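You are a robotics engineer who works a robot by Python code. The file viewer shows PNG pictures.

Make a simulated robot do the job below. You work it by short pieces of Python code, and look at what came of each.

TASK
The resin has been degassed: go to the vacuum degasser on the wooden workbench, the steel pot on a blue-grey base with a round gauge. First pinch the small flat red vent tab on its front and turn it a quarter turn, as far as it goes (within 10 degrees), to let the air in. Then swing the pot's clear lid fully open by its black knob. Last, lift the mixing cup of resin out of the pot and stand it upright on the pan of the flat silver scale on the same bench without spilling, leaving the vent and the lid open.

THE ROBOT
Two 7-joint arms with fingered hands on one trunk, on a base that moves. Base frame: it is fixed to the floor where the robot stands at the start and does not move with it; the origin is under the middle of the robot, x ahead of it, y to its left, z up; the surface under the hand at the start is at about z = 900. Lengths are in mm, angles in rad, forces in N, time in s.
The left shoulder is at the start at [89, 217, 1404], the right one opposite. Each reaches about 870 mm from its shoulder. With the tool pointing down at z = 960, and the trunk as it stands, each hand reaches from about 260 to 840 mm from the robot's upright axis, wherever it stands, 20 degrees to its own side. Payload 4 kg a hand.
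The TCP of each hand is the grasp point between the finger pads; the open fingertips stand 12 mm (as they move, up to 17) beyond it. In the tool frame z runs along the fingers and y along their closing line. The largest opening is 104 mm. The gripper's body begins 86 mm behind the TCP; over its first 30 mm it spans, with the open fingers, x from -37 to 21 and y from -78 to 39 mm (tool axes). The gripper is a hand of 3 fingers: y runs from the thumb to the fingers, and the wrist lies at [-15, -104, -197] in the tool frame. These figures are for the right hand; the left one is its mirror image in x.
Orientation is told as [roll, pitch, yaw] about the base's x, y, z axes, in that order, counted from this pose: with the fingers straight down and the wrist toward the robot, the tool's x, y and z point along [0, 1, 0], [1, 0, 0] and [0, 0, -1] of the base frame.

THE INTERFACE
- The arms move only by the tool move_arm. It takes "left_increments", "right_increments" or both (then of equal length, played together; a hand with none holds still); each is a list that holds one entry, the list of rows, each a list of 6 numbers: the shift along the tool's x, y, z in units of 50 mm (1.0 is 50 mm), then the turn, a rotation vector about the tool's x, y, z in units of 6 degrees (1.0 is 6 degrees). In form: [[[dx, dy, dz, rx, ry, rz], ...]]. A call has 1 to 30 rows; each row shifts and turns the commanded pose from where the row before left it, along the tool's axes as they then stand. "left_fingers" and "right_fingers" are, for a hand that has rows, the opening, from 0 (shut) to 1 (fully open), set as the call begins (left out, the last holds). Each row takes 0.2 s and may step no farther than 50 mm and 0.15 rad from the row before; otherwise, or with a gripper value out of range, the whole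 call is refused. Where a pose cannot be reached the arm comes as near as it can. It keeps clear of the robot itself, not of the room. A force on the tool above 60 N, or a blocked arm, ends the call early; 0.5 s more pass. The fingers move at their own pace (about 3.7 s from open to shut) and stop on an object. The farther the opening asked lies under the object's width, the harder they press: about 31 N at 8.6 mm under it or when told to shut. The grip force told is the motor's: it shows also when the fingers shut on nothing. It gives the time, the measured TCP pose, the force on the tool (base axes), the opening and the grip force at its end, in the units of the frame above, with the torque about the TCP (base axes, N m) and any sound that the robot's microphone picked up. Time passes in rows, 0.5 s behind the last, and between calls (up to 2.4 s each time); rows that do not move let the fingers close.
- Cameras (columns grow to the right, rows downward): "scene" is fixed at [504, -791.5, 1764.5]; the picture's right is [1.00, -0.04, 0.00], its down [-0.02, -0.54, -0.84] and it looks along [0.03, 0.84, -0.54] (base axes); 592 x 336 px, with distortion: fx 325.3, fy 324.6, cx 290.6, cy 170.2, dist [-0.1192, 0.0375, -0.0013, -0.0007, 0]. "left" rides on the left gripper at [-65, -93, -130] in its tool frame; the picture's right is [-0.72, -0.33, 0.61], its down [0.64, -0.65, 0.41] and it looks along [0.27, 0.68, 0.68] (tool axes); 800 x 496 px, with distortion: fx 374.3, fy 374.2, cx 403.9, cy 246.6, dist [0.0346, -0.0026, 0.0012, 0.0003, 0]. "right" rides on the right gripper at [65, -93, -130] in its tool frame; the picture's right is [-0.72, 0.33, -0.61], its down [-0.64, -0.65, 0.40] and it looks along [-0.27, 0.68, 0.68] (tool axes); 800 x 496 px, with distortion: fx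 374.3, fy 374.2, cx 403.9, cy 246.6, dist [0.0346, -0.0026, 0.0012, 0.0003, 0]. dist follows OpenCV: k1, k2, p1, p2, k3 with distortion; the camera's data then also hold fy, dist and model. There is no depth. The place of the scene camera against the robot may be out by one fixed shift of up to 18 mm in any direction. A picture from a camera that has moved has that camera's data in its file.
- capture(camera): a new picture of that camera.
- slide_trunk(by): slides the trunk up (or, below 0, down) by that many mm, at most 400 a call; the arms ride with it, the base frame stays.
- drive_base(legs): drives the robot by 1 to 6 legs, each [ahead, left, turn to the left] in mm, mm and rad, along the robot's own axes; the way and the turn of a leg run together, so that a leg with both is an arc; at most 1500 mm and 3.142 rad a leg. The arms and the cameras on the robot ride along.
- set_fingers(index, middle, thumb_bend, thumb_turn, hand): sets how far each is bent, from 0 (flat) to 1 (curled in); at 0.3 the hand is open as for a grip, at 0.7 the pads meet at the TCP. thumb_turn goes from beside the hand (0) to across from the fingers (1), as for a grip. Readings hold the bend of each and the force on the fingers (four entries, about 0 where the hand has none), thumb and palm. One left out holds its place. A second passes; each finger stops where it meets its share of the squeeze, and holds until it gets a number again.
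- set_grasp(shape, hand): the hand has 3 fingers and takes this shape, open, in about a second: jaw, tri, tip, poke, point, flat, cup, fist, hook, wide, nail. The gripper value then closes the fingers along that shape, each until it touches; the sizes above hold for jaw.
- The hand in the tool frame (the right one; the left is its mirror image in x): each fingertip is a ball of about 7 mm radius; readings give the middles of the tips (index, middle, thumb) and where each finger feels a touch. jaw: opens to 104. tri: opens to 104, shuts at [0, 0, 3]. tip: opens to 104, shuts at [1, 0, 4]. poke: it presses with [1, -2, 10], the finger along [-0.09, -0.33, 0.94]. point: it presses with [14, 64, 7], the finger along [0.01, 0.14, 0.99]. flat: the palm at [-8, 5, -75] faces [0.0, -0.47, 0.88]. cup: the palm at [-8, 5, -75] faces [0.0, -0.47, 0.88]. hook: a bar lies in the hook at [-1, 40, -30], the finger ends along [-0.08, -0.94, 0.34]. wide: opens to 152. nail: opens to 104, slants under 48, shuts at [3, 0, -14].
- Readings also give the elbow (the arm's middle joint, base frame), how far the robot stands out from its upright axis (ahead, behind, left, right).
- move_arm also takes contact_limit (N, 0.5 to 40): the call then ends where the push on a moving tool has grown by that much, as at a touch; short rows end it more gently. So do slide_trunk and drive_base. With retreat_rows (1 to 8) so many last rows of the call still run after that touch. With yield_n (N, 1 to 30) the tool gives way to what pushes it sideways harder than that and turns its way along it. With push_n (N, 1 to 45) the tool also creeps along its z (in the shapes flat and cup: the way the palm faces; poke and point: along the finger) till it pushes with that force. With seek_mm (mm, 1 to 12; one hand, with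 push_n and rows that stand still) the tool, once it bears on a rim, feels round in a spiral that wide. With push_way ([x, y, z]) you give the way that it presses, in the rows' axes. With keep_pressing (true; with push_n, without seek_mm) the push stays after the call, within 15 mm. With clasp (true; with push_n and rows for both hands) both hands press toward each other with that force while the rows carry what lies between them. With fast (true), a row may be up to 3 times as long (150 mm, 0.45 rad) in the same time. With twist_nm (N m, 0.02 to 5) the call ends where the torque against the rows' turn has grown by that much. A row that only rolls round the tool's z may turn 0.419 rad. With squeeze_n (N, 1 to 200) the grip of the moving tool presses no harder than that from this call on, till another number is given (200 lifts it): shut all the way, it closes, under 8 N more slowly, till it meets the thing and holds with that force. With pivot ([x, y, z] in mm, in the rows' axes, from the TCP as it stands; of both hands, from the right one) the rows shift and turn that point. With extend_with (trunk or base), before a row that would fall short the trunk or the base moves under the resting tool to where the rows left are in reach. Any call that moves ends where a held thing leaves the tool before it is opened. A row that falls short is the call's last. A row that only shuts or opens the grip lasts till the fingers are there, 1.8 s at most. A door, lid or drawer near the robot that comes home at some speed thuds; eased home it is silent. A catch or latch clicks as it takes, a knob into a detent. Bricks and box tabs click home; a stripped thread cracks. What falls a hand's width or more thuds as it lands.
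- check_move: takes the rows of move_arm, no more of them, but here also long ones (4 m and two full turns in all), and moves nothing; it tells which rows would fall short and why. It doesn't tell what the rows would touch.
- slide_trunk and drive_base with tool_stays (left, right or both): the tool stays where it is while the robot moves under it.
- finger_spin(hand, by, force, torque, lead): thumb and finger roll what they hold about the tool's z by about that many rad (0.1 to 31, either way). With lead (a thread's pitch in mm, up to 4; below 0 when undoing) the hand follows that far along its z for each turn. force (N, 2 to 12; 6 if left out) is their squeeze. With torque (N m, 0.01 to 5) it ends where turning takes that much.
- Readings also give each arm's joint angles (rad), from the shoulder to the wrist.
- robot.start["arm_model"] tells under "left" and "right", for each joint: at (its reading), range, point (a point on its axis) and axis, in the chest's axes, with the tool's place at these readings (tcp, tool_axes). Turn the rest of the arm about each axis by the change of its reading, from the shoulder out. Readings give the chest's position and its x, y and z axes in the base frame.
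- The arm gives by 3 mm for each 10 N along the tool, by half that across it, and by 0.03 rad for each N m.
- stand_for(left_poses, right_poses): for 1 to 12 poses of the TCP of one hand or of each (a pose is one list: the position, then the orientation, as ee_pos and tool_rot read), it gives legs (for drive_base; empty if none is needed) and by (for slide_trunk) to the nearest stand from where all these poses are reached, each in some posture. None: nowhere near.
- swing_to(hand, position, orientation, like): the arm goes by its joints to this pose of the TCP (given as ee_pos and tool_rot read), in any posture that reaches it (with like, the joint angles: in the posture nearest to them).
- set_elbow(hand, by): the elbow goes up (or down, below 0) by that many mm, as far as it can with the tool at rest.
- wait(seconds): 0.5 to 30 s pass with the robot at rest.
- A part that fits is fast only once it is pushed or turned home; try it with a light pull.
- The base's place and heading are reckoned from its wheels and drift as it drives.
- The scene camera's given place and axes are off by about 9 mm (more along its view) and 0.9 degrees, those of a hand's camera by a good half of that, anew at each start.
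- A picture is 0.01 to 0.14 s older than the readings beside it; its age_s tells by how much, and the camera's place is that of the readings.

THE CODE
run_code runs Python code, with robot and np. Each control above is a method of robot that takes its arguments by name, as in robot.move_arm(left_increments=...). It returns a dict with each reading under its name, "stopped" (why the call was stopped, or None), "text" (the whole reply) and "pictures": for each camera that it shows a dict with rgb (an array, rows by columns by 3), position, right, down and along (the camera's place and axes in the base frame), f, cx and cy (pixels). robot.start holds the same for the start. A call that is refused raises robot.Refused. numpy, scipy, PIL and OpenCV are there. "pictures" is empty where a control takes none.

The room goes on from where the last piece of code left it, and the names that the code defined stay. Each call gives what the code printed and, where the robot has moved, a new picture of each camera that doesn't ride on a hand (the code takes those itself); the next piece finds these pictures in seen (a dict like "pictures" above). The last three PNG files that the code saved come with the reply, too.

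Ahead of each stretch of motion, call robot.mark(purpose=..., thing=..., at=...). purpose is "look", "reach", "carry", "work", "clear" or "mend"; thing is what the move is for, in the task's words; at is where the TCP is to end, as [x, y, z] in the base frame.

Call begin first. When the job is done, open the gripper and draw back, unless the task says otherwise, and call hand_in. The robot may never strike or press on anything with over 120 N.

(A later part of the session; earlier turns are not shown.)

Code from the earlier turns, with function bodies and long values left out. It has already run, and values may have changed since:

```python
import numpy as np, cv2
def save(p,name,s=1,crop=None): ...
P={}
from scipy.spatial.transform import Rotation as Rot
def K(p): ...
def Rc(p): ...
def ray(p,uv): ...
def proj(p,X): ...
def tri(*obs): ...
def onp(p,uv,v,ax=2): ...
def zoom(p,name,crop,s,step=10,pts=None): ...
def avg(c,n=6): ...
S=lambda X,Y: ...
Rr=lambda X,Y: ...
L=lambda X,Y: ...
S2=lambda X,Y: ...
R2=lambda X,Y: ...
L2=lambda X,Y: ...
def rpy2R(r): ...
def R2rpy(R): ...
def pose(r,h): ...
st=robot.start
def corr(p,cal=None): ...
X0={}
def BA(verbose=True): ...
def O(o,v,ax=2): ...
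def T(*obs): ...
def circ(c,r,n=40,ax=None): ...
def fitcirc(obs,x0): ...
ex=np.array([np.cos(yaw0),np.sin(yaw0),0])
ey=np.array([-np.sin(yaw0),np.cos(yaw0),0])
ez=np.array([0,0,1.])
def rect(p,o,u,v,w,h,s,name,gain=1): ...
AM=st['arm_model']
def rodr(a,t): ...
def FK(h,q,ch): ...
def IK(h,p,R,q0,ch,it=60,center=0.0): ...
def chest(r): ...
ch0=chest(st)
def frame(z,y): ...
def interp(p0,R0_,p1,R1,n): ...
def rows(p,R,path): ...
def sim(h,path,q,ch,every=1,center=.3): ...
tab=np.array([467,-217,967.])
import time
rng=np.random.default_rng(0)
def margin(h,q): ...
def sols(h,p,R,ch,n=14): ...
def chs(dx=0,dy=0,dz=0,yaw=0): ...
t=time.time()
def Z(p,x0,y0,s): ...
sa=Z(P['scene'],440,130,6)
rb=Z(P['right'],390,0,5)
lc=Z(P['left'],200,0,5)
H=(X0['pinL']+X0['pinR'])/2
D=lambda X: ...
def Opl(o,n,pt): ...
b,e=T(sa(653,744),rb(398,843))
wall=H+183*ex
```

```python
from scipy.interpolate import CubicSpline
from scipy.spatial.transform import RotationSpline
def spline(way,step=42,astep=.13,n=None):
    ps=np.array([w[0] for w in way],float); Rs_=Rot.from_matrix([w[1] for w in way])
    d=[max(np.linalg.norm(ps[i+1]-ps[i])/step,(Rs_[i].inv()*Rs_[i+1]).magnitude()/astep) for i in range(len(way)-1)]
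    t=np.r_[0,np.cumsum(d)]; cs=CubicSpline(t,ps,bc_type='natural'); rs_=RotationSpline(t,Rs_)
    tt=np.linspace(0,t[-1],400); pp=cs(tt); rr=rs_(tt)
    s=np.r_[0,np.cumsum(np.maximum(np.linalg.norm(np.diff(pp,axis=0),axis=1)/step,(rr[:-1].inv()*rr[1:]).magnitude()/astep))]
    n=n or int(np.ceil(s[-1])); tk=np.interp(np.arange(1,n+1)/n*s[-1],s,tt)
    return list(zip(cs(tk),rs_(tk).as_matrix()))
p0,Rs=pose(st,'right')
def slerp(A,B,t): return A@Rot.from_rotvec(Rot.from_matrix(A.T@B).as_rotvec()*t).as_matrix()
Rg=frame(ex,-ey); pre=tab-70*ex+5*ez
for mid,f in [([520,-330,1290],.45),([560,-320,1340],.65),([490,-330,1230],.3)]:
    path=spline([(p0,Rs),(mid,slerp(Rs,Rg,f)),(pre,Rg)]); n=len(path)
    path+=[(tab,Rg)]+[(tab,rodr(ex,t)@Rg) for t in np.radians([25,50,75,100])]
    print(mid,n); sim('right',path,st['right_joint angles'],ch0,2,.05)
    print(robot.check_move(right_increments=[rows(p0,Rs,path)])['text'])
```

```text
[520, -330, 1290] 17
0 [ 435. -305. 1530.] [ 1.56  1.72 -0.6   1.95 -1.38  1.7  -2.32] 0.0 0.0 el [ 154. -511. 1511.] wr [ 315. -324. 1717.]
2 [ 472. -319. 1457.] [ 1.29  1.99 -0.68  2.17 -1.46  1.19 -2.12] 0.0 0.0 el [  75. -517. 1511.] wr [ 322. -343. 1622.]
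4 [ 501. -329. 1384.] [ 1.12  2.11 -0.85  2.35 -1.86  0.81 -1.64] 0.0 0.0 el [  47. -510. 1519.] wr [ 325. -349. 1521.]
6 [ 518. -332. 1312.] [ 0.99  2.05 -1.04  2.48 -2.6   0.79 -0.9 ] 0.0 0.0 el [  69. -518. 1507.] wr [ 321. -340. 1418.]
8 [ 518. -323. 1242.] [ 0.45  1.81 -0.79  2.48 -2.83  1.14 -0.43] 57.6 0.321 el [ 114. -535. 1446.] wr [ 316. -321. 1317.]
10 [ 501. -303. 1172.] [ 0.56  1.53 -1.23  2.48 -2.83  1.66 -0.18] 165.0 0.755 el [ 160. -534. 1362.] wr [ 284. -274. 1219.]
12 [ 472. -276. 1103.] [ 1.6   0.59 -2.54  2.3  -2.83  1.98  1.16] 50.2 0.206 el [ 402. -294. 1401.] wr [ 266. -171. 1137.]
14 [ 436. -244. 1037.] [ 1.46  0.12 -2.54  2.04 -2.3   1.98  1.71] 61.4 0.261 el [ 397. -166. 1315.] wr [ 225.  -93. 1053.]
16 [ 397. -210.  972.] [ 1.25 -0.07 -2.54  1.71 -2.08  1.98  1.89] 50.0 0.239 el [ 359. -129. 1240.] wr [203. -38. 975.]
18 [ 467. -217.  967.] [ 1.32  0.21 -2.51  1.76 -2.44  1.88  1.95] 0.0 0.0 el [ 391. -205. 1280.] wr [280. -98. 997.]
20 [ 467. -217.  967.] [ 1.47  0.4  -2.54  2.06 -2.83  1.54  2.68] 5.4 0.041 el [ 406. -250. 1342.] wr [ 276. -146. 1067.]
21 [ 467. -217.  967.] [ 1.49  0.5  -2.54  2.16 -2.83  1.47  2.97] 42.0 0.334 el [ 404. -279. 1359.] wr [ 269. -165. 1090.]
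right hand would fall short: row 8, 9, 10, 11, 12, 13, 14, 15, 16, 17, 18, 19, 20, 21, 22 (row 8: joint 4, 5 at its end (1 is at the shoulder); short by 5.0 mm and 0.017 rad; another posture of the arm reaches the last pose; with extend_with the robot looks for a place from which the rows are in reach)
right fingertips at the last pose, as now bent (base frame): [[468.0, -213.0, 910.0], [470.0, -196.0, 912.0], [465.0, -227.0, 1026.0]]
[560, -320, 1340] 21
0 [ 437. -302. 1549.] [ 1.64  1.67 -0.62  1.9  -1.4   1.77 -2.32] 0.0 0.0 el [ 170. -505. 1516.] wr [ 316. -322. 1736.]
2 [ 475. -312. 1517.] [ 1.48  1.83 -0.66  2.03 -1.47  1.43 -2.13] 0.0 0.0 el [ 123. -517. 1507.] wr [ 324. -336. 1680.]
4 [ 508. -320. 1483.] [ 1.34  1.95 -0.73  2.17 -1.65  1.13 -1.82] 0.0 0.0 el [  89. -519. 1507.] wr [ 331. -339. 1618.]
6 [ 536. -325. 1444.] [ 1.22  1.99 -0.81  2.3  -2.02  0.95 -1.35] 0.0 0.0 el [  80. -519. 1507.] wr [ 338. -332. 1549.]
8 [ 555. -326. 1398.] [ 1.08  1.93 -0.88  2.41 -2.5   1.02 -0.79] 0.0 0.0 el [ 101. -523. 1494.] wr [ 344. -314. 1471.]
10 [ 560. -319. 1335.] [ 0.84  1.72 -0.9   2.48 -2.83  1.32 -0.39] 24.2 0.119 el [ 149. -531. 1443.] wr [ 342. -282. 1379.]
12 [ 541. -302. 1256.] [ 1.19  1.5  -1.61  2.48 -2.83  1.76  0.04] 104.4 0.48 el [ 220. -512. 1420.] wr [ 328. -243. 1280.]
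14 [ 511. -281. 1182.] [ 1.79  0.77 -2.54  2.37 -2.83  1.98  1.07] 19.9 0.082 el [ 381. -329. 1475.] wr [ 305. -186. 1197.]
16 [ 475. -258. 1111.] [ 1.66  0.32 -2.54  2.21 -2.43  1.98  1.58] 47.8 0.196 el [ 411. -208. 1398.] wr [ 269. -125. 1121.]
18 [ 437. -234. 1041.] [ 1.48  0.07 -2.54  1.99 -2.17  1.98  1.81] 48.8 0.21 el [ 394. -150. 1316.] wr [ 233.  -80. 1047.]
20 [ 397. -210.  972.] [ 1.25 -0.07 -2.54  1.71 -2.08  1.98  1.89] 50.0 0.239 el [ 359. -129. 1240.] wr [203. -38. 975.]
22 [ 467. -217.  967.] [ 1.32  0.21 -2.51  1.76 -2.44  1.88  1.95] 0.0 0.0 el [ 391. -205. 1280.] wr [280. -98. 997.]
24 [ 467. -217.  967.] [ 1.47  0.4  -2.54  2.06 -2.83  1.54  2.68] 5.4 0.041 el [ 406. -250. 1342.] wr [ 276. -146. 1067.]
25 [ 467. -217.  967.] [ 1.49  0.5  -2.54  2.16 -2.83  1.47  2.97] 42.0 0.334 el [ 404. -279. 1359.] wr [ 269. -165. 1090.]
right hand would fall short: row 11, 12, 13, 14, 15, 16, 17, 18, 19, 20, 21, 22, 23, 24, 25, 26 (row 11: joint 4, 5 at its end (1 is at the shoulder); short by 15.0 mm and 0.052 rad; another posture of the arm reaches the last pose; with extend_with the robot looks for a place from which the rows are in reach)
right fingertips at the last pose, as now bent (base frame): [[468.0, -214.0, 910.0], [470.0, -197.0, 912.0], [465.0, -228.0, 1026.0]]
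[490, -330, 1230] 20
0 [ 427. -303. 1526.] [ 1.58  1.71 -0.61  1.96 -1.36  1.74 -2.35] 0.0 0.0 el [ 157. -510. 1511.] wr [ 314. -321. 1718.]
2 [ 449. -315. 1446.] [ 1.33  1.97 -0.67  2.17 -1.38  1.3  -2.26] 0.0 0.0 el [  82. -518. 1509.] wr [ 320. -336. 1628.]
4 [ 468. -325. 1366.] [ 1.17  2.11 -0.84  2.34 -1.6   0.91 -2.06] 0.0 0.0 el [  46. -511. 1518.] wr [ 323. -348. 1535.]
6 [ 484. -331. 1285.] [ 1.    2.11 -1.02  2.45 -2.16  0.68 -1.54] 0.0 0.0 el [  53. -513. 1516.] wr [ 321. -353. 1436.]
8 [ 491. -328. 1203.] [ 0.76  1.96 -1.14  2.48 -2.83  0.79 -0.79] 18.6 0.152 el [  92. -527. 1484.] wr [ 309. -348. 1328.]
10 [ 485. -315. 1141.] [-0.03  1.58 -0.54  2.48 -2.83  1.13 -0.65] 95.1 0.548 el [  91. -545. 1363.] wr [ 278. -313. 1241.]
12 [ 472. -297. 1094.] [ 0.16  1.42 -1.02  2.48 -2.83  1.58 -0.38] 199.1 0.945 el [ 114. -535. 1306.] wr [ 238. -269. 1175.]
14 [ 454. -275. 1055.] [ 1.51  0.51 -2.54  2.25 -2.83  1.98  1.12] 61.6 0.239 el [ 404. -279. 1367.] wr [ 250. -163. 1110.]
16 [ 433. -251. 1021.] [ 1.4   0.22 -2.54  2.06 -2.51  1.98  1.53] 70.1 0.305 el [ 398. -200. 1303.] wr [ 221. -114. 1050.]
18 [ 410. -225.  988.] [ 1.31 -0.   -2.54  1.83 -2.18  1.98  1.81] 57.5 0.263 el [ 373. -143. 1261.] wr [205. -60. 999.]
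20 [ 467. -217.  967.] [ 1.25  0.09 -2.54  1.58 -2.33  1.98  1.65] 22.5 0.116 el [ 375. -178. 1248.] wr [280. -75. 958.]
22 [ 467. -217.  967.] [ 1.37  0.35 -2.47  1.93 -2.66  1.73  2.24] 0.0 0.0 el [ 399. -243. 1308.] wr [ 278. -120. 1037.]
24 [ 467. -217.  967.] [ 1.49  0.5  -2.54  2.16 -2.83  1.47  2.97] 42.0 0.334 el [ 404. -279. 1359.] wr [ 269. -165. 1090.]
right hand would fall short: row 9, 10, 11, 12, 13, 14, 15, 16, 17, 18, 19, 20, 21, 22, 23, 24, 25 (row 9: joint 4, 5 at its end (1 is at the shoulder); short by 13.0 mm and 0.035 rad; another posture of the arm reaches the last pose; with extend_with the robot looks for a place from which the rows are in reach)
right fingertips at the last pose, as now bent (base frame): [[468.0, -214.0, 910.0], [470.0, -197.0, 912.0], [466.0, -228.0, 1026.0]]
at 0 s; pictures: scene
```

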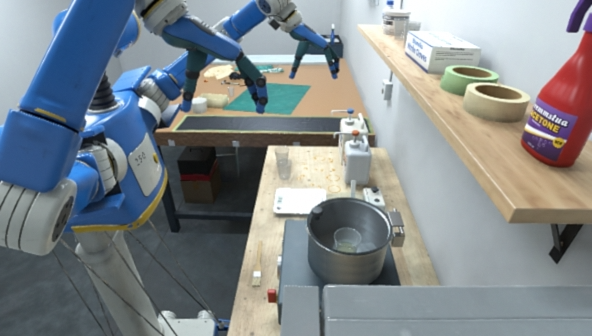

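```python
qs=np.array(st['right_joint angles'])
def jpath(h,qa,qb,ch,n=10):
    pa=FK(h,qa,ch)[0];pb=FK(h,qb,ch)[0];u=(pb-pa)/np.linalg.norm(pb-pa)
    for t in np.linspace(0,1,n+1):
        p,R,pts,_=FK(h,qa+(qb-qa)*t,ch); print(round(t,2),p.round(),'dev',np.linalg.norm(np.cross(p-pa,u)).round(),'z',R[:,2].round(2),'wr',pts[5].round(),'el',pts[3].round())
for seed in [[0.08,0.44,-1.03,1.6,-1.22,-1.72,-2.83],[-0.14,0.25,-0.72,1.59,1.64,1.43,0.25]]:
    q,e,_=IK('right',pre,Rg,seed,ch0,40,.2); print(q,e); jpath('right',qs,q,ch0)
def lidpose(th,psi=30,tilt=8,n=27,a=222.2,flip=False):
    # psi: approach turned from the side toward the front
    ps,tl=np.radians([psi,tilt]); z=(np.cos(ps)*ey+np.sin(ps)*ex)*np.cos(tl)-np.sin(tl)*ez; y=-np.cos(ps)*ex+np.sin(ps)*ey
    R=frame(z,-y if flip else y); p=-a*ex+n*ez; Q=rodr(ey,np.radians(th)); return H+Q@p,Q@R
for dx in [150,220]:
  for th in [0,50,105]:
    p,R=lidpose(th); print(dx,th,p.round(),D(p+R@[-15,-104,-197]))
    for q in sols('right',p,R,chs(dx=dx)):
        pts=FK('right',q,chs(dx=dx))[2]; print('   ',q.round(2),round(margin('right',q),2),D(pts[3]))
pl=[list(map(float,np.r_[lidpose(th)[0],R2rpy(lidpose(th)[1])])) for th in [0,50,90,110]]
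print(robot.stand_for(right_poses=pl)['text'])
```

```text
[-0.241  0.341 -0.863  1.715 -1.526 -1.568 -2.873] 2.5579538487363607e-13
0.0 [ 411. -296. 1566.] dev 0.0 z [ 0.  0. -1.] wr [ 306. -311. 1763.] el [ 192. -494. 1525.]
0.1 [ 496. -228. 1509.] dev 105.0 z [ 0.    0.17 -0.98] wr [ 396. -297. 1697.] el [ 235. -487. 1494.]
0.2 [ 557. -162. 1445.] dev 188.0 z [-0.01  0.39 -0.92] wr [ 466. -284. 1609.] el [ 269. -480. 1448.]
0.3 [ 597. -107. 1382.] dev 250.0 z [-0.02  0.61 -0.79] wr [ 512. -272. 1507.] el [ 288. -472. 1391.]
0.4 [ 621.  -67. 1324.] dev 289.0 z [ 0.01  0.8  -0.6 ] wr [ 531. -259. 1396.] el [ 292. -462. 1327.]
0.5 [ 634.  -50. 1269.] dev 306.0 z [ 0.11  0.93 -0.36] wr [ 522. -243. 1286.] el [ 277. -449. 1261.]
0.6 [ 634.  -55. 1213.] dev 298.0 z [ 0.29  0.95 -0.12] wr [ 488. -223. 1183.] el [ 245. -432. 1198.]
0.7 [ 617.  -82. 1153.] dev 264.0 z [0.53 0.85 0.06] wr [ 434. -197. 1096.] el [ 198. -410. 1144.]
0.8 [ 576. -125. 1088.] dev 203.0 z [0.77 0.62 0.15] wr [ 365. -166. 1027.] el [ 139. -382. 1104.]
0.9 [ 503. -171. 1024.] dev 114.0 z [0.95 0.29 0.12] wr [ 288. -129.  981.] el [  74. -348. 1079.]
1.0 [ 397. -210.  972.] dev 0.0 z [ 1.   -0.09 -0.  ] wr [211. -88. 957.] el [   7. -308. 1071.]
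[-0.358  0.217 -0.712  1.709  1.467  1.393  0.275] 3.0611117876642906e-13
0.0 [ 411. -296. 1566.] dev 0.0 z [ 0.  0. -1.] wr [ 306. -311. 1763.] el [ 192. -494. 1525.]
0.1 [ 411. -224. 1484.] dev 60.0 z [-0.41  0.25 -0.88] wr [ 397. -295. 1696.] el [ 238. -486. 1492.]
0.2 [ 387. -167. 1432.] dev 111.0 z [-0.75  0.43 -0.5 ] wr [ 468. -282. 1606.] el [ 274. -478. 1442.]
0.3 [ 364. -128. 1412.] dev 150.0 z [-0.86  0.51  0.03] wr [ 514. -269. 1501.] el [ 293. -468. 1379.]
0.4 [ 362. -111. 1410.] dev 167.0 z [-0.68  0.49  0.55] wr [ 531. -256. 1389.] el [ 293. -456. 1309.]
0.5 [ 385. -114. 1404.] dev 158.0 z [-0.27  0.4   0.88] wr [ 521. -239. 1278.] el [ 273. -440. 1238.]
0.6 [ 424. -133. 1373.] dev 135.0 z [0.2  0.27 0.94] wr [ 485. -219. 1176.] el [ 233. -419. 1174.]
0.7 [ 462. -161. 1308.] dev 113.0 z [0.6  0.16 0.79] wr [ 429. -194. 1090.] el [ 177. -392. 1122.]
0.8 [ 479. -189. 1211.] dev 94.0 z [0.85 0.08 0.52] wr [ 360. -163. 1023.] el [ 111. -358. 1086.]
0.9 [ 459. -209. 1093.] dev 62.0 z [0.97 0.   0.25] wr [ 284. -128.  979.] el [  40. -317. 1069.]
1.0 [ 397. -210.  972.] dev 0.0 z [ 1.   -0.09  0.  ] wr [211. -88. 957.] el [ -28. -270. 1071.]
150 0 [ 599. -118. 1189.] [-228.6 -219.1 1231.6]
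    [ 0.1   0.57  0.02  2.   -1.13  1.41  0.58] 0.51 [-512.8 -308.2 1111.1]
    [ 0.19  1.08 -0.37  2.01 -0.67  1.    0.23] 0.5 [-488.7 -408.1 1225.6]
    [ 0.53  1.39 -0.88  2.03 -0.18  0.85 -0.19] 0.49 [-451.2 -430.1 1328.5]
    [ 0.1   0.47  0.08  2.    1.94 -1.5  -2.53] 0.48 [-513.1 -281.8 1096.1]
150 50 [ 699. -127. 1350.] [ -93.9 -219.1 1382. ]
    [ 0.93  1.22 -0.77  1.61 -0.13  1.11  1.06] 0.9 [-368.8 -382.6 1350.6]
    [ 0.67  0.7  -0.04  1.59 -0.87  1.39  1.58] 0.62 [-354.8 -299.6 1212.7]
    [ 0.67  0.61  0.05  1.59  2.17 -1.46 -1.51] 0.55 [-351.  -277.  1198.3]
    [ 1.54  1.36 -1.67  1.62 -2.74 -1.16 -2.51] 0.12 [-365.1 -370.8 1464.3]
150 105 [ 904. -147. 1370.] [ 126.1 -219.1 1365.3]
220 0 [ 599. -118. 1189.] [-228.6 -219.1 1231.6]
    [-0.11  0.65  0.04  2.22  2.07 -1.33 -2.59] 0.29 [-508.7 -330.6 1120.3]
    [-0.11  0.77 -0.01  2.22 -1.    1.23  0.49] 0.29 [-505.1 -357.5 1143.7]
    [ 0.09  1.39 -0.49  2.23 -0.37  0.82 -0.08] 0.28 [-449.6 -440.9 1305.5]
    [ 0.81  1.62 -1.38  2.26  0.14  0.77 -0.6 ] 0.25 [-395.7 -432.7 1404.7]
    [ 1.47  1.58 -2.14  2.25 -2.75 -0.83  2.26] 0.11 [-360.3 -409.9 1454.8]
220 50 [ 699. -127. 1350.] [ -93.9 -219.1 1382. ]
    [ 0.5   0.66  0.1   1.88  2.22 -1.37 -1.41] 0.64 [-325.8 -300.5 1175. ]
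    [ 0.58  1.2  -0.36  1.88 -0.33  1.04  1.25] 0.63 [-347.3 -399.2 1300.4]
    [ 1.04  1.51 -1.06  1.91  0.17  1.01  0.8 ] 0.61 [-349.7 -410.9 1415.7]
    [ 1.39  1.55 -1.49  1.91  0.34  1.04  0.64] 0.6 [-347.  -402.2 1457.8]
    [ 1.57  1.55 -1.72  1.91 -2.73 -1.07 -2.58] 0.13 [-345.1 -395.8 1477.2]
    [-0.98  2.45  0.67  1.76  0.78  1.29  0.33] 0.11 [-346.1 -336.2 1543.2]
220 105 [ 904. -147. 1370.] [ 126.1 -219.1 1365.3]
    [ 1.45  0.77 -1.53  0.51  0.42  1.56  1.79] 0.44 [-193.9 -222.6 1393.1]
    [ 1.23  0.62 -0.39  0.5  -0.64  1.59  2.05] 0.41 [-194.1 -208.3 1340.8]
    [ 1.54  0.76 -1.9   0.51 -2.4  -1.61 -1.42] 0.4 [-192.1 -215.  1409.2]
    [ 1.21  0.55 -0.13  0.5   2.25 -1.64 -1.04] 0.37 [-192.9 -197.9 1333.2]
legs: None
by: None
at 0 s; pictures: scene
```

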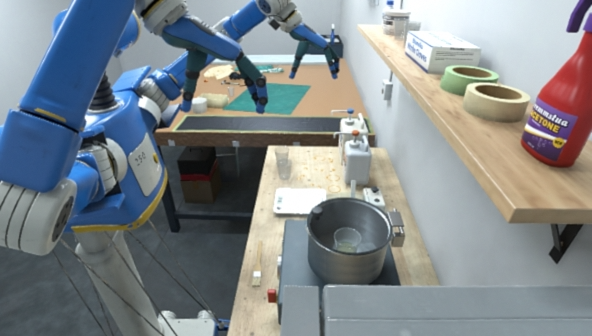

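```python
def pl(p,R): return list(map(float,np.r_[p,R2rpy(R)]))
for th in [0,50,70,80,90,100,105]:
    r=robot.stand_for(right_poses=[pl(*lidpose(th,30,0))]); print(th,r['legs'],r['by'])
for x in [800,900,950,1000,1050]:
    r=robot.stand_for(right_poses=[[x,-200,1200,0,0,0]]); print(x,r['legs'],r['by'])
```

```text
0 [] -100.0
50 [[75.0, 0.0, 0.0], [0.0, 0.0, 0.262]] 0.0
70 [[75.0, -150.0, 0.0], [0.0, 0.0, 0.262]] 0.0
80 [[75.0, -225.0, 0.0], [0.0, 0.0, 1.047]] 0.0
90 [[75.0, -300.0, 0.0], [0.0, 0.0, 1.047]] 0.0
100 [[75.0, -300.0, 0.0], [0.0, 0.0, 1.047]] 0.0
105 [[75.0, -300.0, 0.0], [0.0, 0.0, 1.047]] 0.0
800 [[75.0, 0.0, 0.0], [0.0, 0.0, 0.262]] 0.0
900 [[75.0, 0.0, 0.0], [0.0, 0.0, 0.524]] 0.0
950 [[75.0, -150.0, 0.0], [0.0, 0.0, 1.047]] 0.0
1000 [[150.0, -150.0, 0.0], [0.0, 0.0, 1.571]] 0.0
1050 [[150.0, -150.0, 0.0], [0.0, 0.0, 1.571]] 0.0
at 0 s; pictures: scene
```

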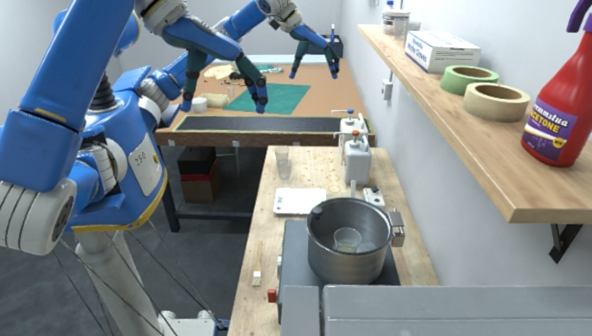

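```python
for x in [800,900,950,1000,1050]:
    r=robot.stand_for(left_poses=[[x,300,1200,0,0,0]]); print('L',x,r['legs'],r['by'])
for x in [800,850,900,950,1000]:
    r=robot.stand_for(left_poses=[[x,300,1200,0,0,0]],right_poses=[[x,-150,1200,0,0,0]]); print('both',x,r['legs'],r['by'])
for x in [1100,1150,1200]:
    r=robot.stand_for(right_poses=[[x,0,1200,0,0,0]]); print(x,r['legs'],r['by'])
for ths in [[0,50,100],[0,50,105],[0,50,110]]:
    r=robot.stand_for(right_poses=[pl(*lidpose(th,30,0)) for th in ths]); print(ths,r['legs'],r['by'])
g=dict(P['right']); g['rgb']=(np.clip(P['right']['rgb']/120.,0,1)**.7*255).astype(np.uint8)
zoom(g,'a.png',(0,400,140,496),8,10)
print([O(R2(30,730),z) for z in [0,100,200]])
```

```text
L 800 [[75.0, 0.0, 0.0], [0.0, 0.0, -0.262]] 0.0
L 900 [[75.0, 150.0, 0.0], [0.0, 0.0, -0.524]] 0.0
L 950 [[150.0, 225.0, 0.0], [0.0, 0.0, -1.571]] 0.0
L 1000 [[150.0, 375.0, 0.0], [0.0, 0.0, -1.571]] 0.0
L 1050 [[150.0, 375.0, 0.0], [0.0, 0.0, -1.571]] 0.0
both 800 [[150.0, 225.0, 0.0]] 0.0
both 850 [[150.0, 225.0, 0.0]] 0.0
both 900 [[150.0, 225.0, 0.0]] 0.0
both 950 None None
both 1000 None None
1100 None None
1150 None None
1200 None None
[0, 50, 100] [[75.0, -225.0, 0.0], [0.0, 0.0, 1.047]] 0.0
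[0, 50, 105] [[75.0, -225.0, 0.0], [0.0, 0.0, 1.047]] 0.0
[0, 50, 110] None None
[array([ 289.4, -198. ,    0. ]), array([ 291.7, -200.4,  100. ]), array([ 294. , -202.8,  200. ])]
at 0 s; pictures: scene, a.png
```

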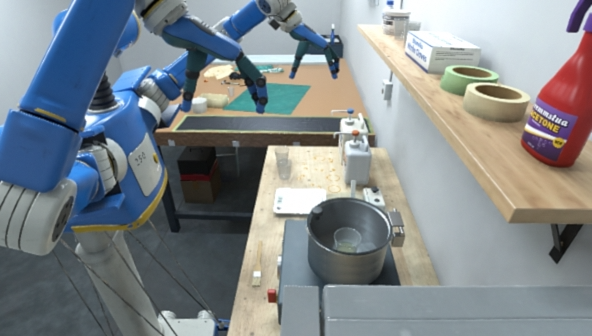

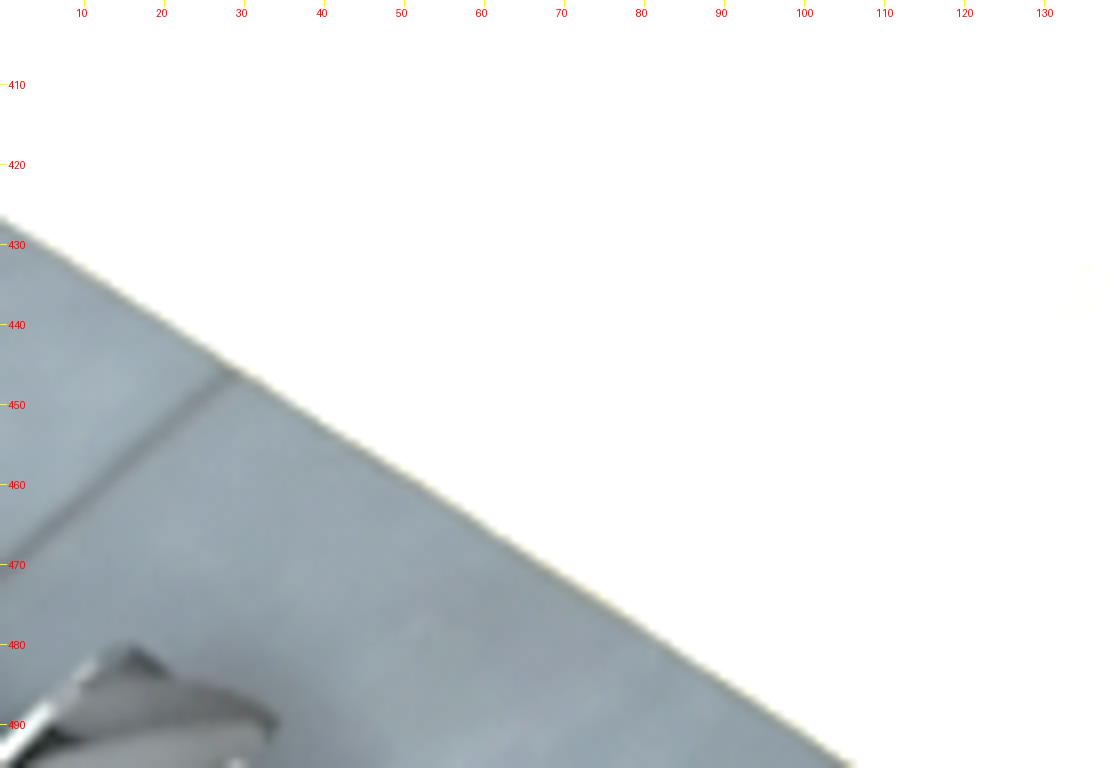

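```python
def chb(x,y,hd,dz=0): return np.array([x,y,ch0[0][2]+dz])+rodr(ez,hd)@[6,-3,0],rodr(ez,hd)@ch0[1]
cup=np.array([688.6,-126.9,1083.])
for stand in [(75,-225,1.047),(100,-180,1.3)]:
  ch=chb(*stand); print('STAND',stand,D(FK('right',qs,ch)[2][1]))
  ps=[('lid%d'%th,)+lidpose(th,30,3) for th in [0,50,105,115]]+[('cup%d'%yw,cup,rpy2R([0,0,np.radians(yw)])) for yw in [60,90,130]]+[('scale',np.array([610,275,985.]),rpy2R([0,0,np.radians(90)]))]
  for nm,p,R in ps:
    print(nm,D(p+R@[-15,-104,-197]))
    for q in sols('right',p,R,ch):
        pts=FK('right',q,ch)[2]; print('   ',q.round(2),round(margin('right',q),2),D(pts[3]))
print('LEFT vent')
for dz in [0,-100]:
  for tilt in [20]:
    a=np.radians(tilt); R_=frame(np.cos(a)*ex-np.sin(a)*ez,-ey)
    for turn in [0,90]:
        print('dz',dz,'tilt',tilt,'turn',turn)
        for q in sols('left',tab,rodr(ex,np.radians(turn))@R_,chs(dz=dz)):
            pts=FK('left',q,chs(dz=dz))[2]; print('   ',q.round(2),round(margin('left',q),2),pts[3].round(),pts[5].round())
```

```text
6 -476.8 1245.6]
    [ 2.44  1.61  2.38  2.22  1.24  1.45 -1.67] 0.18 [-214.3 -236.6 1535.5]
    [-1.02  0.82  0.54  2.26  2.74 -0.63  2.97] 0.03 [-404.5 -484.4 1278.4]
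lid50 [-107.9 -221.7 1372.3]
    [-0.2   0.68  1.1   2.01 -1.1   1.25  1.78] 0.5 [-315.4 -319.  1146.9]
    [-0.12  0.65  1.12  2.01  1.99 -1.32 -1.33] 0.5 [-313.5 -297.3 1137.1]
    [ 2.74  1.21  2.1   1.98  1.43  1.79 -0.21] 0.21 [-279.1 -183.7 1641.4]
    [ 0.64  2.45 -1.5   2.03  1.04  1.24  0.05] 0.11 [-316.7 -350.2 1580. ]
    [ 1.28  2.49 -1.85  2.02  0.68  0.99  0.28] 0.08 [-327.8 -413.1 1507.7]
    [ 1.14  2.47 -1.78  2.03 -2.37 -1.04 -2.92] 0.08 [-325.3 -401.4 1526.5]
lid105 [ 110.1 -221.7 1371.1]
    [-0.13  1.68 -0.14  0.83  0.44  1.26  1.69] 0.75 [-199.8 -301.1 1402.2]
    [ 0.04  1.31  0.56  0.84 -0.55  1.28  2.08] 0.73 [-199.2 -284.5 1310.3]
    [ 1.12  1.84 -1.88  0.87 -2.19 -1.42 -1.64] 0.59 [-196.4 -267.6 1456.2]
    [ 0.29  1.13  0.91  0.86  2.02 -1.46 -0.89] 0.55 [-195.9 -234.2 1273.6]
    [ 0.16  1.8  -0.73  0.85 -2.37 -1.34 -1.57] 0.49 [-198.4 -286.5 1433.7]
    [ 0.53  1.02  1.2   0.87  1.56 -1.67 -0.85] 0.34 [-191.7 -179.2 1269.2]
lid115 [ 144.6 -221.7 1348.8]
    [ 0.8   1.55 -1.55  0.34 -2.22 -1.54 -1.28] 0.31 [-174.8 -213.5 1382.5]
    [ 0.83  1.55 -1.64  0.34  0.98  1.55  1.85] 0.31 [-174.6 -212.  1383.7]
    [ 0.67  1.23  1.16  0.34  1.48 -1.66 -0.98] 0.3 [-175.1 -191.4 1340.5]
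    [ 0.6   1.52 -0.91  0.33  0.46  1.49  1.93] 0.3 [-175.9 -219.6 1371.2]
    [ 0.57  1.28  0.75  0.33  1.97 -1.57 -0.99] 0.29 [-176.1 -203.8 1341.4]
    [ 0.52  1.47 -0.49  0.32  0.11  1.48  1.98] 0.29 [-176.4 -220.1 1362.8]
    [ 0.49  1.42 -0.09  0.32 -0.27  1.48  2.04] 0.28 [-176.6 -218.  1355. ]
cup60 [-162.2 -101.3 1280. ]
    [-0.48  0.94  0.51  2.12  1.06 -1.17  0.06] 0.39 [-301.3 -384.  1215.2]
    [-0.03  2.17 -0.8   2.14  0.03 -0.11  1.94] 0.37 [-237.2 -278.9 1537.7]
    [ 0.46  2.11 -1.21  2.16  0.75 -0.16  1.12] 0.35 [-236.2 -306.9 1516.3]
    [ 1.02  2.1  -1.73  2.17 -2.17  0.24 -2.34] 0.35 [-237.9 -327.2 1496.5]
    [ 1.55  0.18  2.21  2.15 -0.78 -1.66 -2.13] 0.35 [-367.1  130.7 1366.1]
    [-0.38  2.3  -0.55  2.13  2.22  0.19 -0.14] 0.26 [-242.4 -234.5 1561.8]
    [ 0.05  0.26  0.86  2.15  0.62 -1.83 -0.5 ] 0.18 [-389.1 -195.1 1072.7]
cup90 [-107.8 -102.6 1280. ]
    [-0.28  0.82  0.58  1.93  1.34 -1.45 -0.64] 0.55 [-299.5 -337.5 1173.2]
    [ 0.98  2.05 -1.69  1.97 -0.52  0.38  1.91] 0.52 [-227.9 -315.1 1489.7]
    [ 0.27  2.06 -1.03  1.96 -0.2   0.35  1.68] 0.5 [-227.  -296.6 1507.3]
    [-0.24  0.76  0.61  1.93 -1.85  1.52  2.48] 0.49 [-306.  -324.5 1158.3]
    [-0.29  2.16 -0.57  1.93  0.3   0.36  1.27] 0.4 [-228.8 -263.4 1531. ]
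    [-0.76  1.48  0.42  1.9  -1.26  0.72  2.47] 0.39 [-241.1 -379.7 1374.6]
    [ 1.19  2.05 -1.88  1.97  2.54 -0.39 -1.17] 0.32 [-228.6 -319.9 1484.2]
    [-0.49  2.26 -0.46  1.92 -2.51 -0.41 -2.14] 0.3 [-232.1 -233.7 1546.2]
    [1.75 0.52 2.38 1.94 1.87 1.54 0.48] 0.19 [-299.2   84.4 1457.8]
cup130 [ -48.   -62.8 1280. ]
    [ 0.92  1.88 -1.55  1.69 -0.47  0.93  1.34] 0.68 [-201.7 -278.1 1462.6]
    [-0.24  1.25  0.24  1.65  1.9  -1.43 -1.33] 0.58 [-227.1 -329.6 1280.8]
    [-0.13  1.81 -0.4   1.65  2.57 -0.98 -1.7 ] 0.29 [-203.2 -296.6 1436.9]
    [ 0.68  1.88 -1.3   1.69  2.67 -0.93 -1.79] 0.19 [-201.9 -280.5 1459.6]
    [ 1.1   1.88 -1.73  1.69  2.68 -0.92 -1.82] 0.18 [-201.7 -276.3 1464.8]
scale [-224.   290.1 1182. ]
    [ 1.    0.84 -1.21  1.16  1.39 -0.62 -0.02] 1.13 [-228.1  -14.8 1284.8]
    [ 0.75  0.65 -0.64  1.15  1.04 -0.9  -0.18] 1.05 [-261.6  -28.3 1209.3]
    [ 0.65  0.41 -0.2   1.15 -2.4   1.11  2.77] 0.23 [-314.   -18.1 1161.8]
    [ 0.84 -0.18  0.87  1.16 -0.07 -1.32 -1.  ] 0.22 [-457.4   69.4 1169.6]
    [ 1.63  0.65 -2.51  1.15 -2.43 -0.18 -1.54] 0.05 [-284.2   78.8 1417.2]
STAND (100, -180, 1.3) [-480.8  -55.6 1397.6]
lid0 [-230.1 -221.7 1214.7]
    [ 0.24  2.16 -2.12  2.25  1.02  1.69 -1.72] 0.27 [-205.3 -152.3 1527.6]
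    [-0.87 -0.02  1.12  2.25 -0.88  1.34  0.29] 0.26 [-531.7 -317.1 1157.7]
    [-0.48 -0.13  1.48  2.26  2.08 -1.67 -2.62] 0.25 [-524.8 -216.8 1087. ]
    [-0.28  2.13 -1.66  2.26  1.1   1.79 -1.78] 0.22 [-193.2 -121.8 1518. ]
    [-0.33  2.13 -1.61  2.26 -2.04 -1.8   1.35] 0.21 [-192.3 -118.8 1516.9]
    [ 2.42  1.74  1.87  2.14 -2.03 -1.85  1.31] 0.15 [-182.3 -100.4 1508.5]
lid50 [-107.9 -221.7 1372.3]
    [-0.63  0.52  1.52  2.   -0.8   1.32  1.65] 0.51 [-347.2 -293.6 1170.2]
    [-0.37  0.52  1.64  2.    2.17 -1.53 -1.33] 0.48 [-323.7 -227.7 1134.4]
lid105 [ 110.1 -221.7 1371.1]
    [-0.65  1.18  1.21  0.87 -0.48  1.42  2.08] 0.51 [-205.4 -240.6 1312.6]
    [-0.2   1.12  1.56  0.87  1.97 -1.65 -0.84] 0.35 [-189.9 -172.4 1267.1]
    [ 1.99  2.37 -2.4   0.76  0.43  1.51  1.68] 0.16 [-208.  -223.1 1416.6]
    [-0.22  1.99 -1.55  0.87  1.76  1.93  1.44] 0.08 [-178.6 -132.1 1479.5]
    [2.51 1.88 1.98 0.74 1.78 1.95 1.46] 0.06 [-177.9 -125.9 1476.1]
    [-1.12  1.37  0.84  0.85 -2.81 -1.39 -1.41] 0.03 [-207.7 -258.2 1399.5]
lid115 [ 144.6 -221.7 1348.8]
    [-0.49  1.4   0.85  0.38 -0.27  1.59  2.07] 0.34 [-174.2 -182.  1351.2]
    [-0.63  1.62 -0.31  0.36 -2.14 -1.67 -1.28] 0.33 [-170.7 -172.8 1386.2]
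    [-0.17  1.33  1.51  0.39  1.95 -1.71 -0.93] 0.29 [-169.7 -158.2 1329.7]
    [-0.12  1.33  1.61  0.39 -1.34  1.74  2.22] 0.26 [-168.5 -152.9 1328.9]
    [-0.24  1.72 -1.38  0.39  1.69  1.81  1.82] 0.2 [-165.3 -151.  1394.9]
    [-0.21  1.72 -1.45  0.39 -1.42 -1.82 -1.32] 0.19 [-165.  -149.5 1394.9]
    [ 0.05  1.35  1.95  0.39  1.32 -1.84 -0.93] 0.16 [-164.5 -135.8 1332.3]
cup60 [-162.2 -101.3 1280. ]
    [-0.46  0.28  1.16  2.24  1.01 -1.65 -0.43] 0.27 [-396.3 -234.  1104.3]
    [ 0.02  2.4  -1.48  2.25  1.69  0.53  0.24] 0.17 [-243.1 -118.8 1590.9]
    [ 2.27  1.31  2.18  2.18 -1.29 -1.   -2.85] 0.15 [-220.3   20.7 1571.8]
    [ 1.03  2.53 -2.13  2.23  0.57  0.03  1.04] 0.03 [-275.9 -257.5 1537.4]
cup90 [-107.8 -102.6 1280. ]
    [-0.71  0.57  1.02  2.04  1.47 -1.49 -0.81] 0.44 [-340.4 -302.7 1184.3]
    [1.9  1.18 2.3  2.   1.57 1.34 0.2 ] 0.27 [-217.3   83.1 1518.4]
    [ 0.45  2.35 -1.75  2.05  0.67  0.55  0.71] 0.22 [-237.6 -168.8 1566.8]
    [ 1.03  2.45 -2.11  2.04 -0.03  0.46  1.26] 0.12 [-255.6 -240.5 1530.2]
cup130 [ -48.   -62.8 1280. ]
    [ 0.52  2.23 -1.69  1.82  0.05  0.9   0.75] 0.34 [-213.8 -159.5 1537.9]
    [-0.16  2.26 -1.2   1.82  0.4   0.95  0.5 ] 0.31 [-211.8 -101.7 1553.8]
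    [-0.69  0.82  0.89  1.8   1.74 -1.71 -1.39] 0.3 [-275.4 -283.2 1226.1]
    [ 1.03  2.28 -2.04  1.81 -0.25  0.92  0.97] 0.29 [-219.8 -201.6 1513.6]
    [ 1.74  1.08  2.36  1.78  1.23  1.5  -0.1 ] 0.21 [-222.   114.1 1484.1]
scale [-224.   290.1 1182. ]
    [ 0.25  1.01 -0.36  1.63  0.99 -0.89  0.06] 0.88 [-204.8  -29.9 1209.7]
    [ 0.2   0.51  0.15  1.63  0.69 -1.26 -0.31] 0.74 [-306.3  -12.4 1110. ]
    [ 1.27  1.36 -1.95  1.66  0.94 -0.2   0.89] 0.62 [-180.7   63.3 1406.2]
    [ 1.36  1.33 -2.07  1.65 -2.35  0.16 -2.06] 0.49 [-185.9   73.5 1417. ]
    [ 0.6   1.32 -1.    1.65 -2.01  0.54 -2.79] 0.21 [-168.9    1.8 1314.1]
    [ 0.19  0.55  0.11  1.63 -2.42  1.24  2.86] 0.14 [-296.2  -16.3 1115.8]
    [ 1.63  1.18 -2.5   1.64  2.47  0.14 -0.38] 0.06 [-216.8  118.9 1454.4]
LEFT vent
dz 0 tilt 20 turn 0
    [ 0.88  0.13 -1.68  1.5  -0.61 -0.91  0.4 ] 0.53 [ 322.  202. 1166.] [ 298.  -96. 1049.]
    [ 0.53  0.11 -1.35  1.5  -0.7  -0.69  0.  ] 0.51 [ 242.  216. 1100.] [ 298.  -96. 1049.]
    [ 0.17 -0.05 -1.01  1.49 -0.6  -0.43 -0.6 ] 0.35 [ 138.  183. 1064.] [ 298.  -96. 1049.]
    [ 0.16 -0.05 -1.    1.49  2.54  0.43  2.52] 0.32 [ 136.  181. 1063.] [ 297.  -96. 1049.]
    [ 0.92  0.12 -1.72  1.5   2.55  0.94 -2.69] 0.31 [ 330.  198. 1175.] [ 298.  -96. 1049.]
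    [-0.01 -0.18 -0.84  1.49 -0.34 -0.33 -1.14] 0.22 [  86.  146. 1064.] [ 298.  -96. 1049.]
dz 0 tilt 20 turn 90
dz -100 tilt 20 turn 0
    [ 0.58  0.13 -1.24  1.78 -0.42 -0.87 -0.31] 0.53 [ 260.  221. 1012.] [ 298.  -96. 1049.]
    [ 0.2  -0.07 -0.98  1.77 -0.34 -0.7  -0.89] 0.33 [147. 176. 967.] [ 298.  -96. 1049.]
dz -100 tilt 20 turn 90
at 0 s; pictures: none, as the robot has not moved
```

```python
def track(h,path,q,ch,center=.03,sub=2,p0R0=None):
    q=np.array(q,float);rg=np.array(AM[h]['range']);mid=rg.mean(1);hw=(rg[:,1]-rg[:,0])/2;Q=[q];E=[]
    for p,R in path:
        for k in range(5):
            pp,RR,pts,axs=FK(h,q,ch); e=np.r_[(p-pp)/300,cv2.Rodrigues(R@RR.T)[0][:,0]]
            J=np.vstack([np.cross(axs,pp-pts).T/300,axs.T]); Ji=J.T@np.linalg.inv(J@J.T+2e-3*np.eye(6))
            dq=Ji@e
            if k<2: dq+=(np.eye(7)-Ji@J)@(-center*((q-mid)/hw)**3/hw)
            q=np.clip(q+dq,rg[:,0]+.04,rg[:,1]-.04)
        Q.append(q);E.append(np.linalg.norm(e))
    return np.array(Q),np.array(E)
pre=tab-65*ex+3*ez
tail=[(tab,Rg),(tab,rodr(ex,.85)@Rg),(tab,rodr(ex,1.7)@Rg)]
good=[];t=time.time();N=0
while time.time()-t<40:
    mid=np.array([rng.uniform(470,600),rng.uniform(-330,-130),rng.uniform(1270,1450)]); f=rng.uniform(.1,.7); rv=rng.normal(0,.4,3)
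    Rm=Rot.from_rotvec(rv).as_matrix()@slerp(Rs,Rg,f)
    path=spline([(p0,Rs),(mid,Rm),(pre,Rg)]);N+=1
    if len(path)>26: continue
    Q,E=track('right',path,qs,ch0,.2)
    if E.max()<.03 and Q[-1,5]<0: good.append((np.abs(np.diff(Q,axis=0)).sum(),np.abs(np.diff(Q,axis=0)).max(),len(path),mid,Rm,Q[-1]))
good.sort(key=lambda g:g[0]+.1*g[2]);print(N,len(good))
for g in good[:14]:
    path=spline([(p0,Rs),(g[3],g[4]),(pre,Rg)])
    print(round(g[0],1),round(g[1],2),g[2],g[3].round(),R2rpy(g[4]).round(2),g[5].round(2)); print('    ',robot.check_move(right_increments=[rows(p0,Rs,path+tail)])['text'][:170])
```

```text
1829 8
10.9 0.27 20 [ 577. -323. 1375.] [ 0.73 -0.06 -0.06] [ 0.08  0.53 -1.23  1.71 -1.19 -1.93 -2.79]
     every row is in reach
right fingertips at the last pose, as now bent (base frame): [[468.0, -216.0, 910.0], [470.0, -199.0, 911.0], [466.0, -225.0, 1026.0]]
11.4 0.29 22 [ 573. -232. 1356.] [ 1.   -0.01  0.01] [ 0.09  0.53 -1.25  1.71 -1.17 -1.95 -2.78]
     every row is in reach
right fingertips at the last pose, as now bent (base frame): [[467.0, -216.0, 910.0], [470.0, -199.0, 911.0], [466.0, -225.0, 1026.0]]
12.0 0.28 20 [ 478. -261. 1343.] [ 0.68 -0.06 -0.01] [ 0.11  0.54 -1.27  1.71 -1.15 -1.96 -2.77]
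     every row is in reach
right fingertips at the last pose, as now bent (base frame): [[467.0, -216.0, 910.0], [470.0, -199.0, 911.0], [466.0, -225.0, 1026.0]]
12.0 0.35 20 [ 534. -322. 1277.] [ 0.62 -0.57 -0.09] [ 0.12  0.54 -1.28  1.71 -1.15 -1.97 -2.77]
     every row is in reach
right fingertips at the last pose, as now bent (base frame): [[467.0, -216.0, 909.0], [470.0, -199.0, 911.0], [466.0, -225.0, 1026.0]]
12.2 0.27 25 [ 570. -287. 1374.] [1.09 0.36 0.09] [ 0.03  0.51 -1.18  1.71 -1.24 -1.88 -2.81]
     every row is in reach
right fingertips at the last pose, as now bent (base frame): [[467.0, -216.0, 910.0], [470.0, -199.0, 911.0], [466.0, -225.0, 1027.0]]
12.7 0.56 23 [ 598. -249. 1333.] [ 0.46 -0.94  0.18] [-0.57 -0.17 -0.36  1.68 -2.13 -0.97 -2.71]
     right hand would fall short: row 22 (row 22: the arm would meet the robot's body; short by 8.0 mm and 0.035 rad; another posture of the arm reaches the last pose; with ex
13.3 0.3 26 [ 599. -304. 1313.] [0.91 0.37 0.36] [-0.02  0.48 -1.12  1.71 -1.29 -1.83 -2.83]
     every row is in reach
right fingertips at the last pose, as now bent (base frame): [[467.0, -216.0, 910.0], [470.0, -199.0, 911.0], [466.0, -225.0, 1026.0]]
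14.1 0.61 26 [ 598. -250. 1384.] [ 2.03 -0.79 -1.07] [ 0.09  0.53 -1.25  1.71 -1.17 -1.95 -2.78]
     right hand would fall short: row 10 (row 10: joint 3, 7 at its end (1 is at the shoulder); short by 16.0 mm and 0.122 rad; another posture of the arm reaches the last pos
at 0 s; pictures: scene
```

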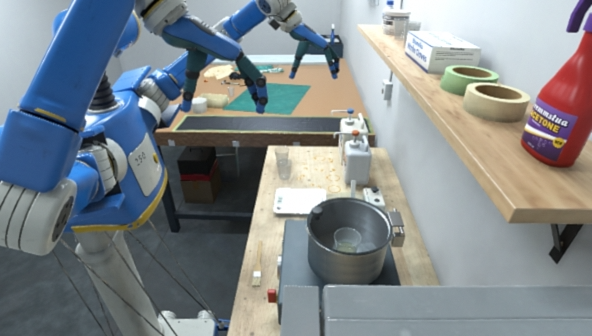

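```python
def handsph(gap):
    g=gap/2+7; s=[]
    def seg(a,b,ra,rb,n=4):
        for t in np.linspace(0,1,n): s.append(np.r_[np.array(a)+(np.array(b)-np.array(a))*t,ra+(rb-ra)*t])
    k=28+.6*g
    seg([6,g,3],[10,k,-35],7.5,10);seg([10,k,-35],[10,25,-90],10,14)
    seg([-11,g,4],[-16,k,-35],7.5,10);seg([-16,k,-35],[-16,25,-90],10,14)
    seg([0,-g,2],[0,-20-.55*g,-50],8,12);seg([0,-20-.55*g,-50],[0,-45,-105],12,20)
    seg([-8,0,-105],[-12,-60,-155],32,42);s.append([-15,-104,-197,52]);s.append([65,-93,-130,24])
    return np.array(s,float)
def boxd(X,lo,hi):
    d=np.maximum(np.array(lo)-X,X-np.array(hi)); return np.linalg.norm(np.maximum(d,0),axis=1)+np.minimum(d.max(1),0)
def cyld(r,z,R,z0,z1):
    d=np.stack([r-R,np.maximum(z0-z,z-z1)],1); return np.linalg.norm(np.maximum(d,0),axis=1)+np.minimum(d.max(1),0)
def env(Xb,th):
    X=np.stack([(Xb-H)@ex,(Xb-H)@ey,Xb[:,2]],1); o={}
    o['bench']=boxd(X,[-463,-465,0],[183,890,900]);o['base']=boxd(X,[-321,-166,900],[10,166,1013])
    o['pot']=cyld(np.hypot(X[:,0]+132,X[:,1]),X[:,2],119,1013,1151)
    o['wall']=183-X[:,0];o['shelf']=boxd(X,[-32,-410,1515],[183,900,1800]);o['cab']=boxd(X,[-300,-1200,0],[183,-460,1480])
    dd=np.maximum(((183-X[:,0])*.757+(1330-X[:,2])*.653),0)
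    o['brk']=np.hypot(dd,np.maximum(np.minimum(abs(X[:,1]+293),abs(X[:,1]-240))-13,0))
    t=np.radians(th); dz=X[:,2]-H[2]; a=-X[:,0]*np.cos(t)+dz*np.sin(t); n=X[:,0]*np.sin(t)+dz*np.cos(t)
    o['lid']=cyld(np.hypot(a-132,X[:,1]),n,126,-12,4); o['knob']=cyld(np.hypot(a-222,X[:,1]),n,16,20,34)
    return o
def clear(path,gap,th=0,Q=None,ch=None):
    hs=handsph(gap); out={}
    for i,(p,R) in enumerate(path):
        X=p+hs[:,:3]@R.T; r=hs[:,3]
        if Q is not None:
            pts=FK('right',Q[i+1],ch)[2]; X=np.vstack([X,np.linspace(pts[3],pts[5],6)[:5]]); r=np.r_[r,[72,65,58,52,50]]
        for k,v in env(X,th[i] if np.ndim(th) else th).items():
            m=float((v-r).min())
            if k not in out or m<out[k][0]: out[k]=(round(m),i)
    return out
mid=np.array([545,-305,1360.]);Rm=rpy2R([.75,-.08,-.05])
pathA=spline([(p0,Rs),(mid,Rm),(pre,Rg)],38,.115); Q,E=track('right',pathA,qs,ch0,.2)
for i,(q,(p,R)) in enumerate(zip(Q[1:],pathA)): print(i,p.round(),q.round(2),(p+R@[65,-93,-130]).round(),(R@[-.27,.68,.68]).round(2))
print(clear(pathA,104,0,Q,ch0)); print(robot.check_move(right_increments=[rows(p0,Rs,pathA+tail)])['text'])
```

```text
0 [ 438. -299. 1536.] [ 1.57  1.67 -0.6   1.87 -1.32  1.74 -2.38] [ 343. -248. 1671.] [ 0.69 -0.2  -0.7 ]
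1 [ 459. -301. 1507.] [ 1.43  1.75 -0.61  1.89 -1.26  1.53 -2.4 ] [ 364. -266. 1646.] [ 0.69 -0.12 -0.71]
2 [ 480. -303. 1478.] [ 1.3   1.82 -0.64  1.9  -1.19  1.32 -2.44] [ 383. -283. 1619.] [ 0.7  -0.03 -0.71]
3 [ 499. -304. 1448.] [ 1.19  1.87 -0.68  1.91 -1.1   1.12 -2.5 ] [ 401. -301. 1590.] [ 0.71  0.05 -0.7 ]
4 [ 517. -305. 1419.] [ 1.09  1.89 -0.74  1.91 -1.01  0.94 -2.57] [ 417. -317. 1559.] [ 0.72  0.12 -0.69]
5 [ 533. -305. 1388.] [ 1.    1.89 -0.79  1.91 -0.9   0.76 -2.66] [ 431. -332. 1524.] [ 0.73  0.19 -0.66]
6 [ 547. -305. 1355.] [ 0.92  1.88 -0.85  1.92 -0.78  0.59 -2.77] [ 440. -342. 1486.] [ 0.75  0.23 -0.62]
7 [ 556. -303. 1322.] [ 0.82  1.87 -0.89  1.95 -0.63  0.41 -2.91] [ 444. -347. 1446.] [ 0.78  0.25 -0.57]
8 [ 560. -300. 1290.] [ 0.6   1.84 -0.78  1.99 -0.44  0.23 -2.96] [ 441. -345. 1407.] [ 0.81  0.24 -0.53]
9 [ 560. -296. 1261.] [ 0.2   1.75 -0.44  2.03 -0.58  0.07 -2.96] [ 434. -338. 1370.] [ 0.85  0.21 -0.48]
10 [ 557. -291. 1233.] [ 0.13  1.69 -0.46  2.09 -0.65 -0.11 -2.95] [ 423. -327. 1336.] [ 0.88  0.15 -0.45]
11 [ 552. -286. 1208.] [ 0.14  1.65 -0.56  2.15 -0.69 -0.31 -2.95] [ 411. -313. 1304.] [ 0.91  0.08 -0.41]
12 [ 544. -280. 1183.] [ 0.16  1.59 -0.68  2.2  -0.71 -0.51 -2.96] [ 399. -297. 1275.] [ 0.92  0.01 -0.38]
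13 [ 535. -275. 1161.] [ 0.18  1.52 -0.8   2.23 -0.74 -0.71 -2.96] [ 386. -280. 1248.] [ 0.93 -0.07 -0.36]
14 [ 524. -269. 1139.] [ 0.21  1.43 -0.92  2.25 -0.79 -0.91 -2.96] [ 373. -261. 1221.] [ 0.93 -0.16 -0.33]
15 [ 512. -262. 1118.] [ 0.23  1.34 -1.02  2.25 -0.84 -1.09 -2.96] [ 360. -241. 1197.] [ 0.92 -0.24 -0.31]
16 [ 499. -256. 1097.] [ 0.24  1.23 -1.12  2.22 -0.89 -1.27 -2.96] [ 348. -221. 1172.] [ 0.9  -0.33 -0.3 ]
17 [ 485. -249. 1076.] [ 0.24  1.12 -1.19  2.18 -0.95 -1.43 -2.96] [ 336. -201. 1149.] [ 0.86 -0.41 -0.28]
18 [ 471. -242. 1056.] [ 0.22  1.   -1.23  2.12 -1.01 -1.57 -2.96] [ 325. -181. 1126.] [ 0.83 -0.49 -0.27]
19 [ 455. -235. 1035.] [ 0.18  0.88 -1.24  2.04 -1.06 -1.68 -2.96] [ 314. -161. 1103.] [ 0.78 -0.56 -0.27]
20 [ 438. -227. 1014.] [ 0.13  0.75 -1.23  1.94 -1.13 -1.76 -2.94] [ 304. -142. 1081.] [ 0.73 -0.63 -0.27]
21 [ 421. -219.  992.] [ 0.08  0.63 -1.2   1.83 -1.19 -1.83 -2.89] [ 293. -124. 1058.] [ 0.67 -0.69 -0.27]
22 [ 402. -211.  970.] [ 0.03  0.51 -1.17  1.71 -1.24 -1.88 -2.81] [ 282. -106. 1035.] [ 0.61 -0.74 -0.27]
{'bench': (43, 22), 'base': (22, 19), 'pot': (88, 13), 'wall': (359, 8), 'shelf': (188, 5), 'cab': (81, 7), 'brk': (184, 0), 'lid': (78, 12), 'knob': (139, 13)}
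every row is in reach
right fingertips at the last pose, as now bent (base frame): [[467.0, -216.0, 910.0], [470.0, -199.0, 911.0], [465.0, -225.0, 1026.0]]
at 0 s; pictures: scene
```

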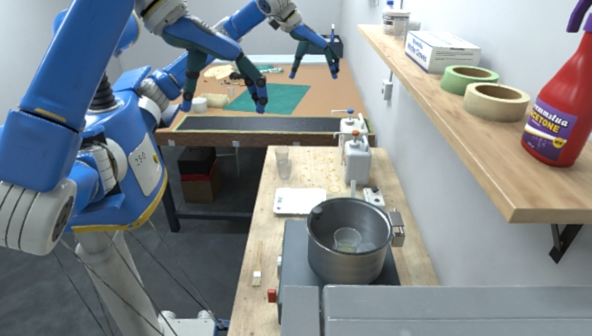

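```python
cmd={'right':(p0,Rs)}; last=None
def show(r,h='right'):
    print('stopped',r['stopped'],'t',r['time'])
    for k in ['ee_pos','tool_rot','contact_force','torque','finger_gap','gripper_force','finger forces','fingertips','joint angles','elbow']: print(' ',k,r.get(h+'_'+k))
    known_=set(st.keys())
    for k in r:
        if k not in known_: print(' ',k,r[k])
    print('  base',r['robot x, y, heading'],'chest',r['chest position'],'out',r['stands out'])
def go(path,fingers=None,h='right',quiet=False,**kw):
    global last
    a={h+'_increments':[rows(*cmd[h],path)]}
    if fingers is not None: a[h+'_fingers']=fingers
    r=robot.move_arm(**a,**kw); last=r
    cmd[h]=pose(r,h) if r['stopped'] else path[-1]
    if not quiet:
        show(r,h); p,R=pose(r,h); print('  err',(p-path[-1][0]).round(1),np.degrees(Rot.from_matrix(R@path[-1][1].T).as_rotvec()).round(1))
    return r
def pic(c,n=5):
    p=avg(c,n); p['cam']=c; return p
robot.mark(purpose='reach',thing='red vent tab',at=[float(v) for v in tab])
r=go(pathA[:13],.42)
R1=pic('right'); S1=pic('scene')
zoom(R1,'a.png',(0,0,800,496),1.8,50,proj(corr(R1),np.array([X0[k] for k in ['knob','pinR','pinL','baseFR','baseBR','plugA']])))
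```

```text
stopped None t 4.0
  ee_pos [542.3, -280.8, 1184.4]
  tool_rot [1.179, -0.169, -0.598]
  contact_force [-0.4, -1.0, 1.0]
  torque [0.01, 0.01, -0.02]
  finger_gap 43.5
  gripper_force 0.1
  finger forces [0.0, 0.0, 0.0, 0.0, 0.0, 0.0]
  fingertips [[6.5, 29.3, 3.4], [-10.7, 28.6, 4.0], [0.0, -30.6, 2.9]]
  joint angles [0.201, 1.63, -0.733, 2.224, -0.717, -0.539, -2.936]
  elbow [116.8, -543.8, 1379.9]
  right joints allow a turn about the tool's z of [0.698, -2.269]
  base [-4.3, 2.7, -0.004] chest [2.4, -0.9, 1373.8] out [680.0, 306.0, 425.0, 616.0]
  err [-1.6 -0.4  0.9] [-0.1  0.4  0. ]
at 4 s; pictures: scene, a.png
```

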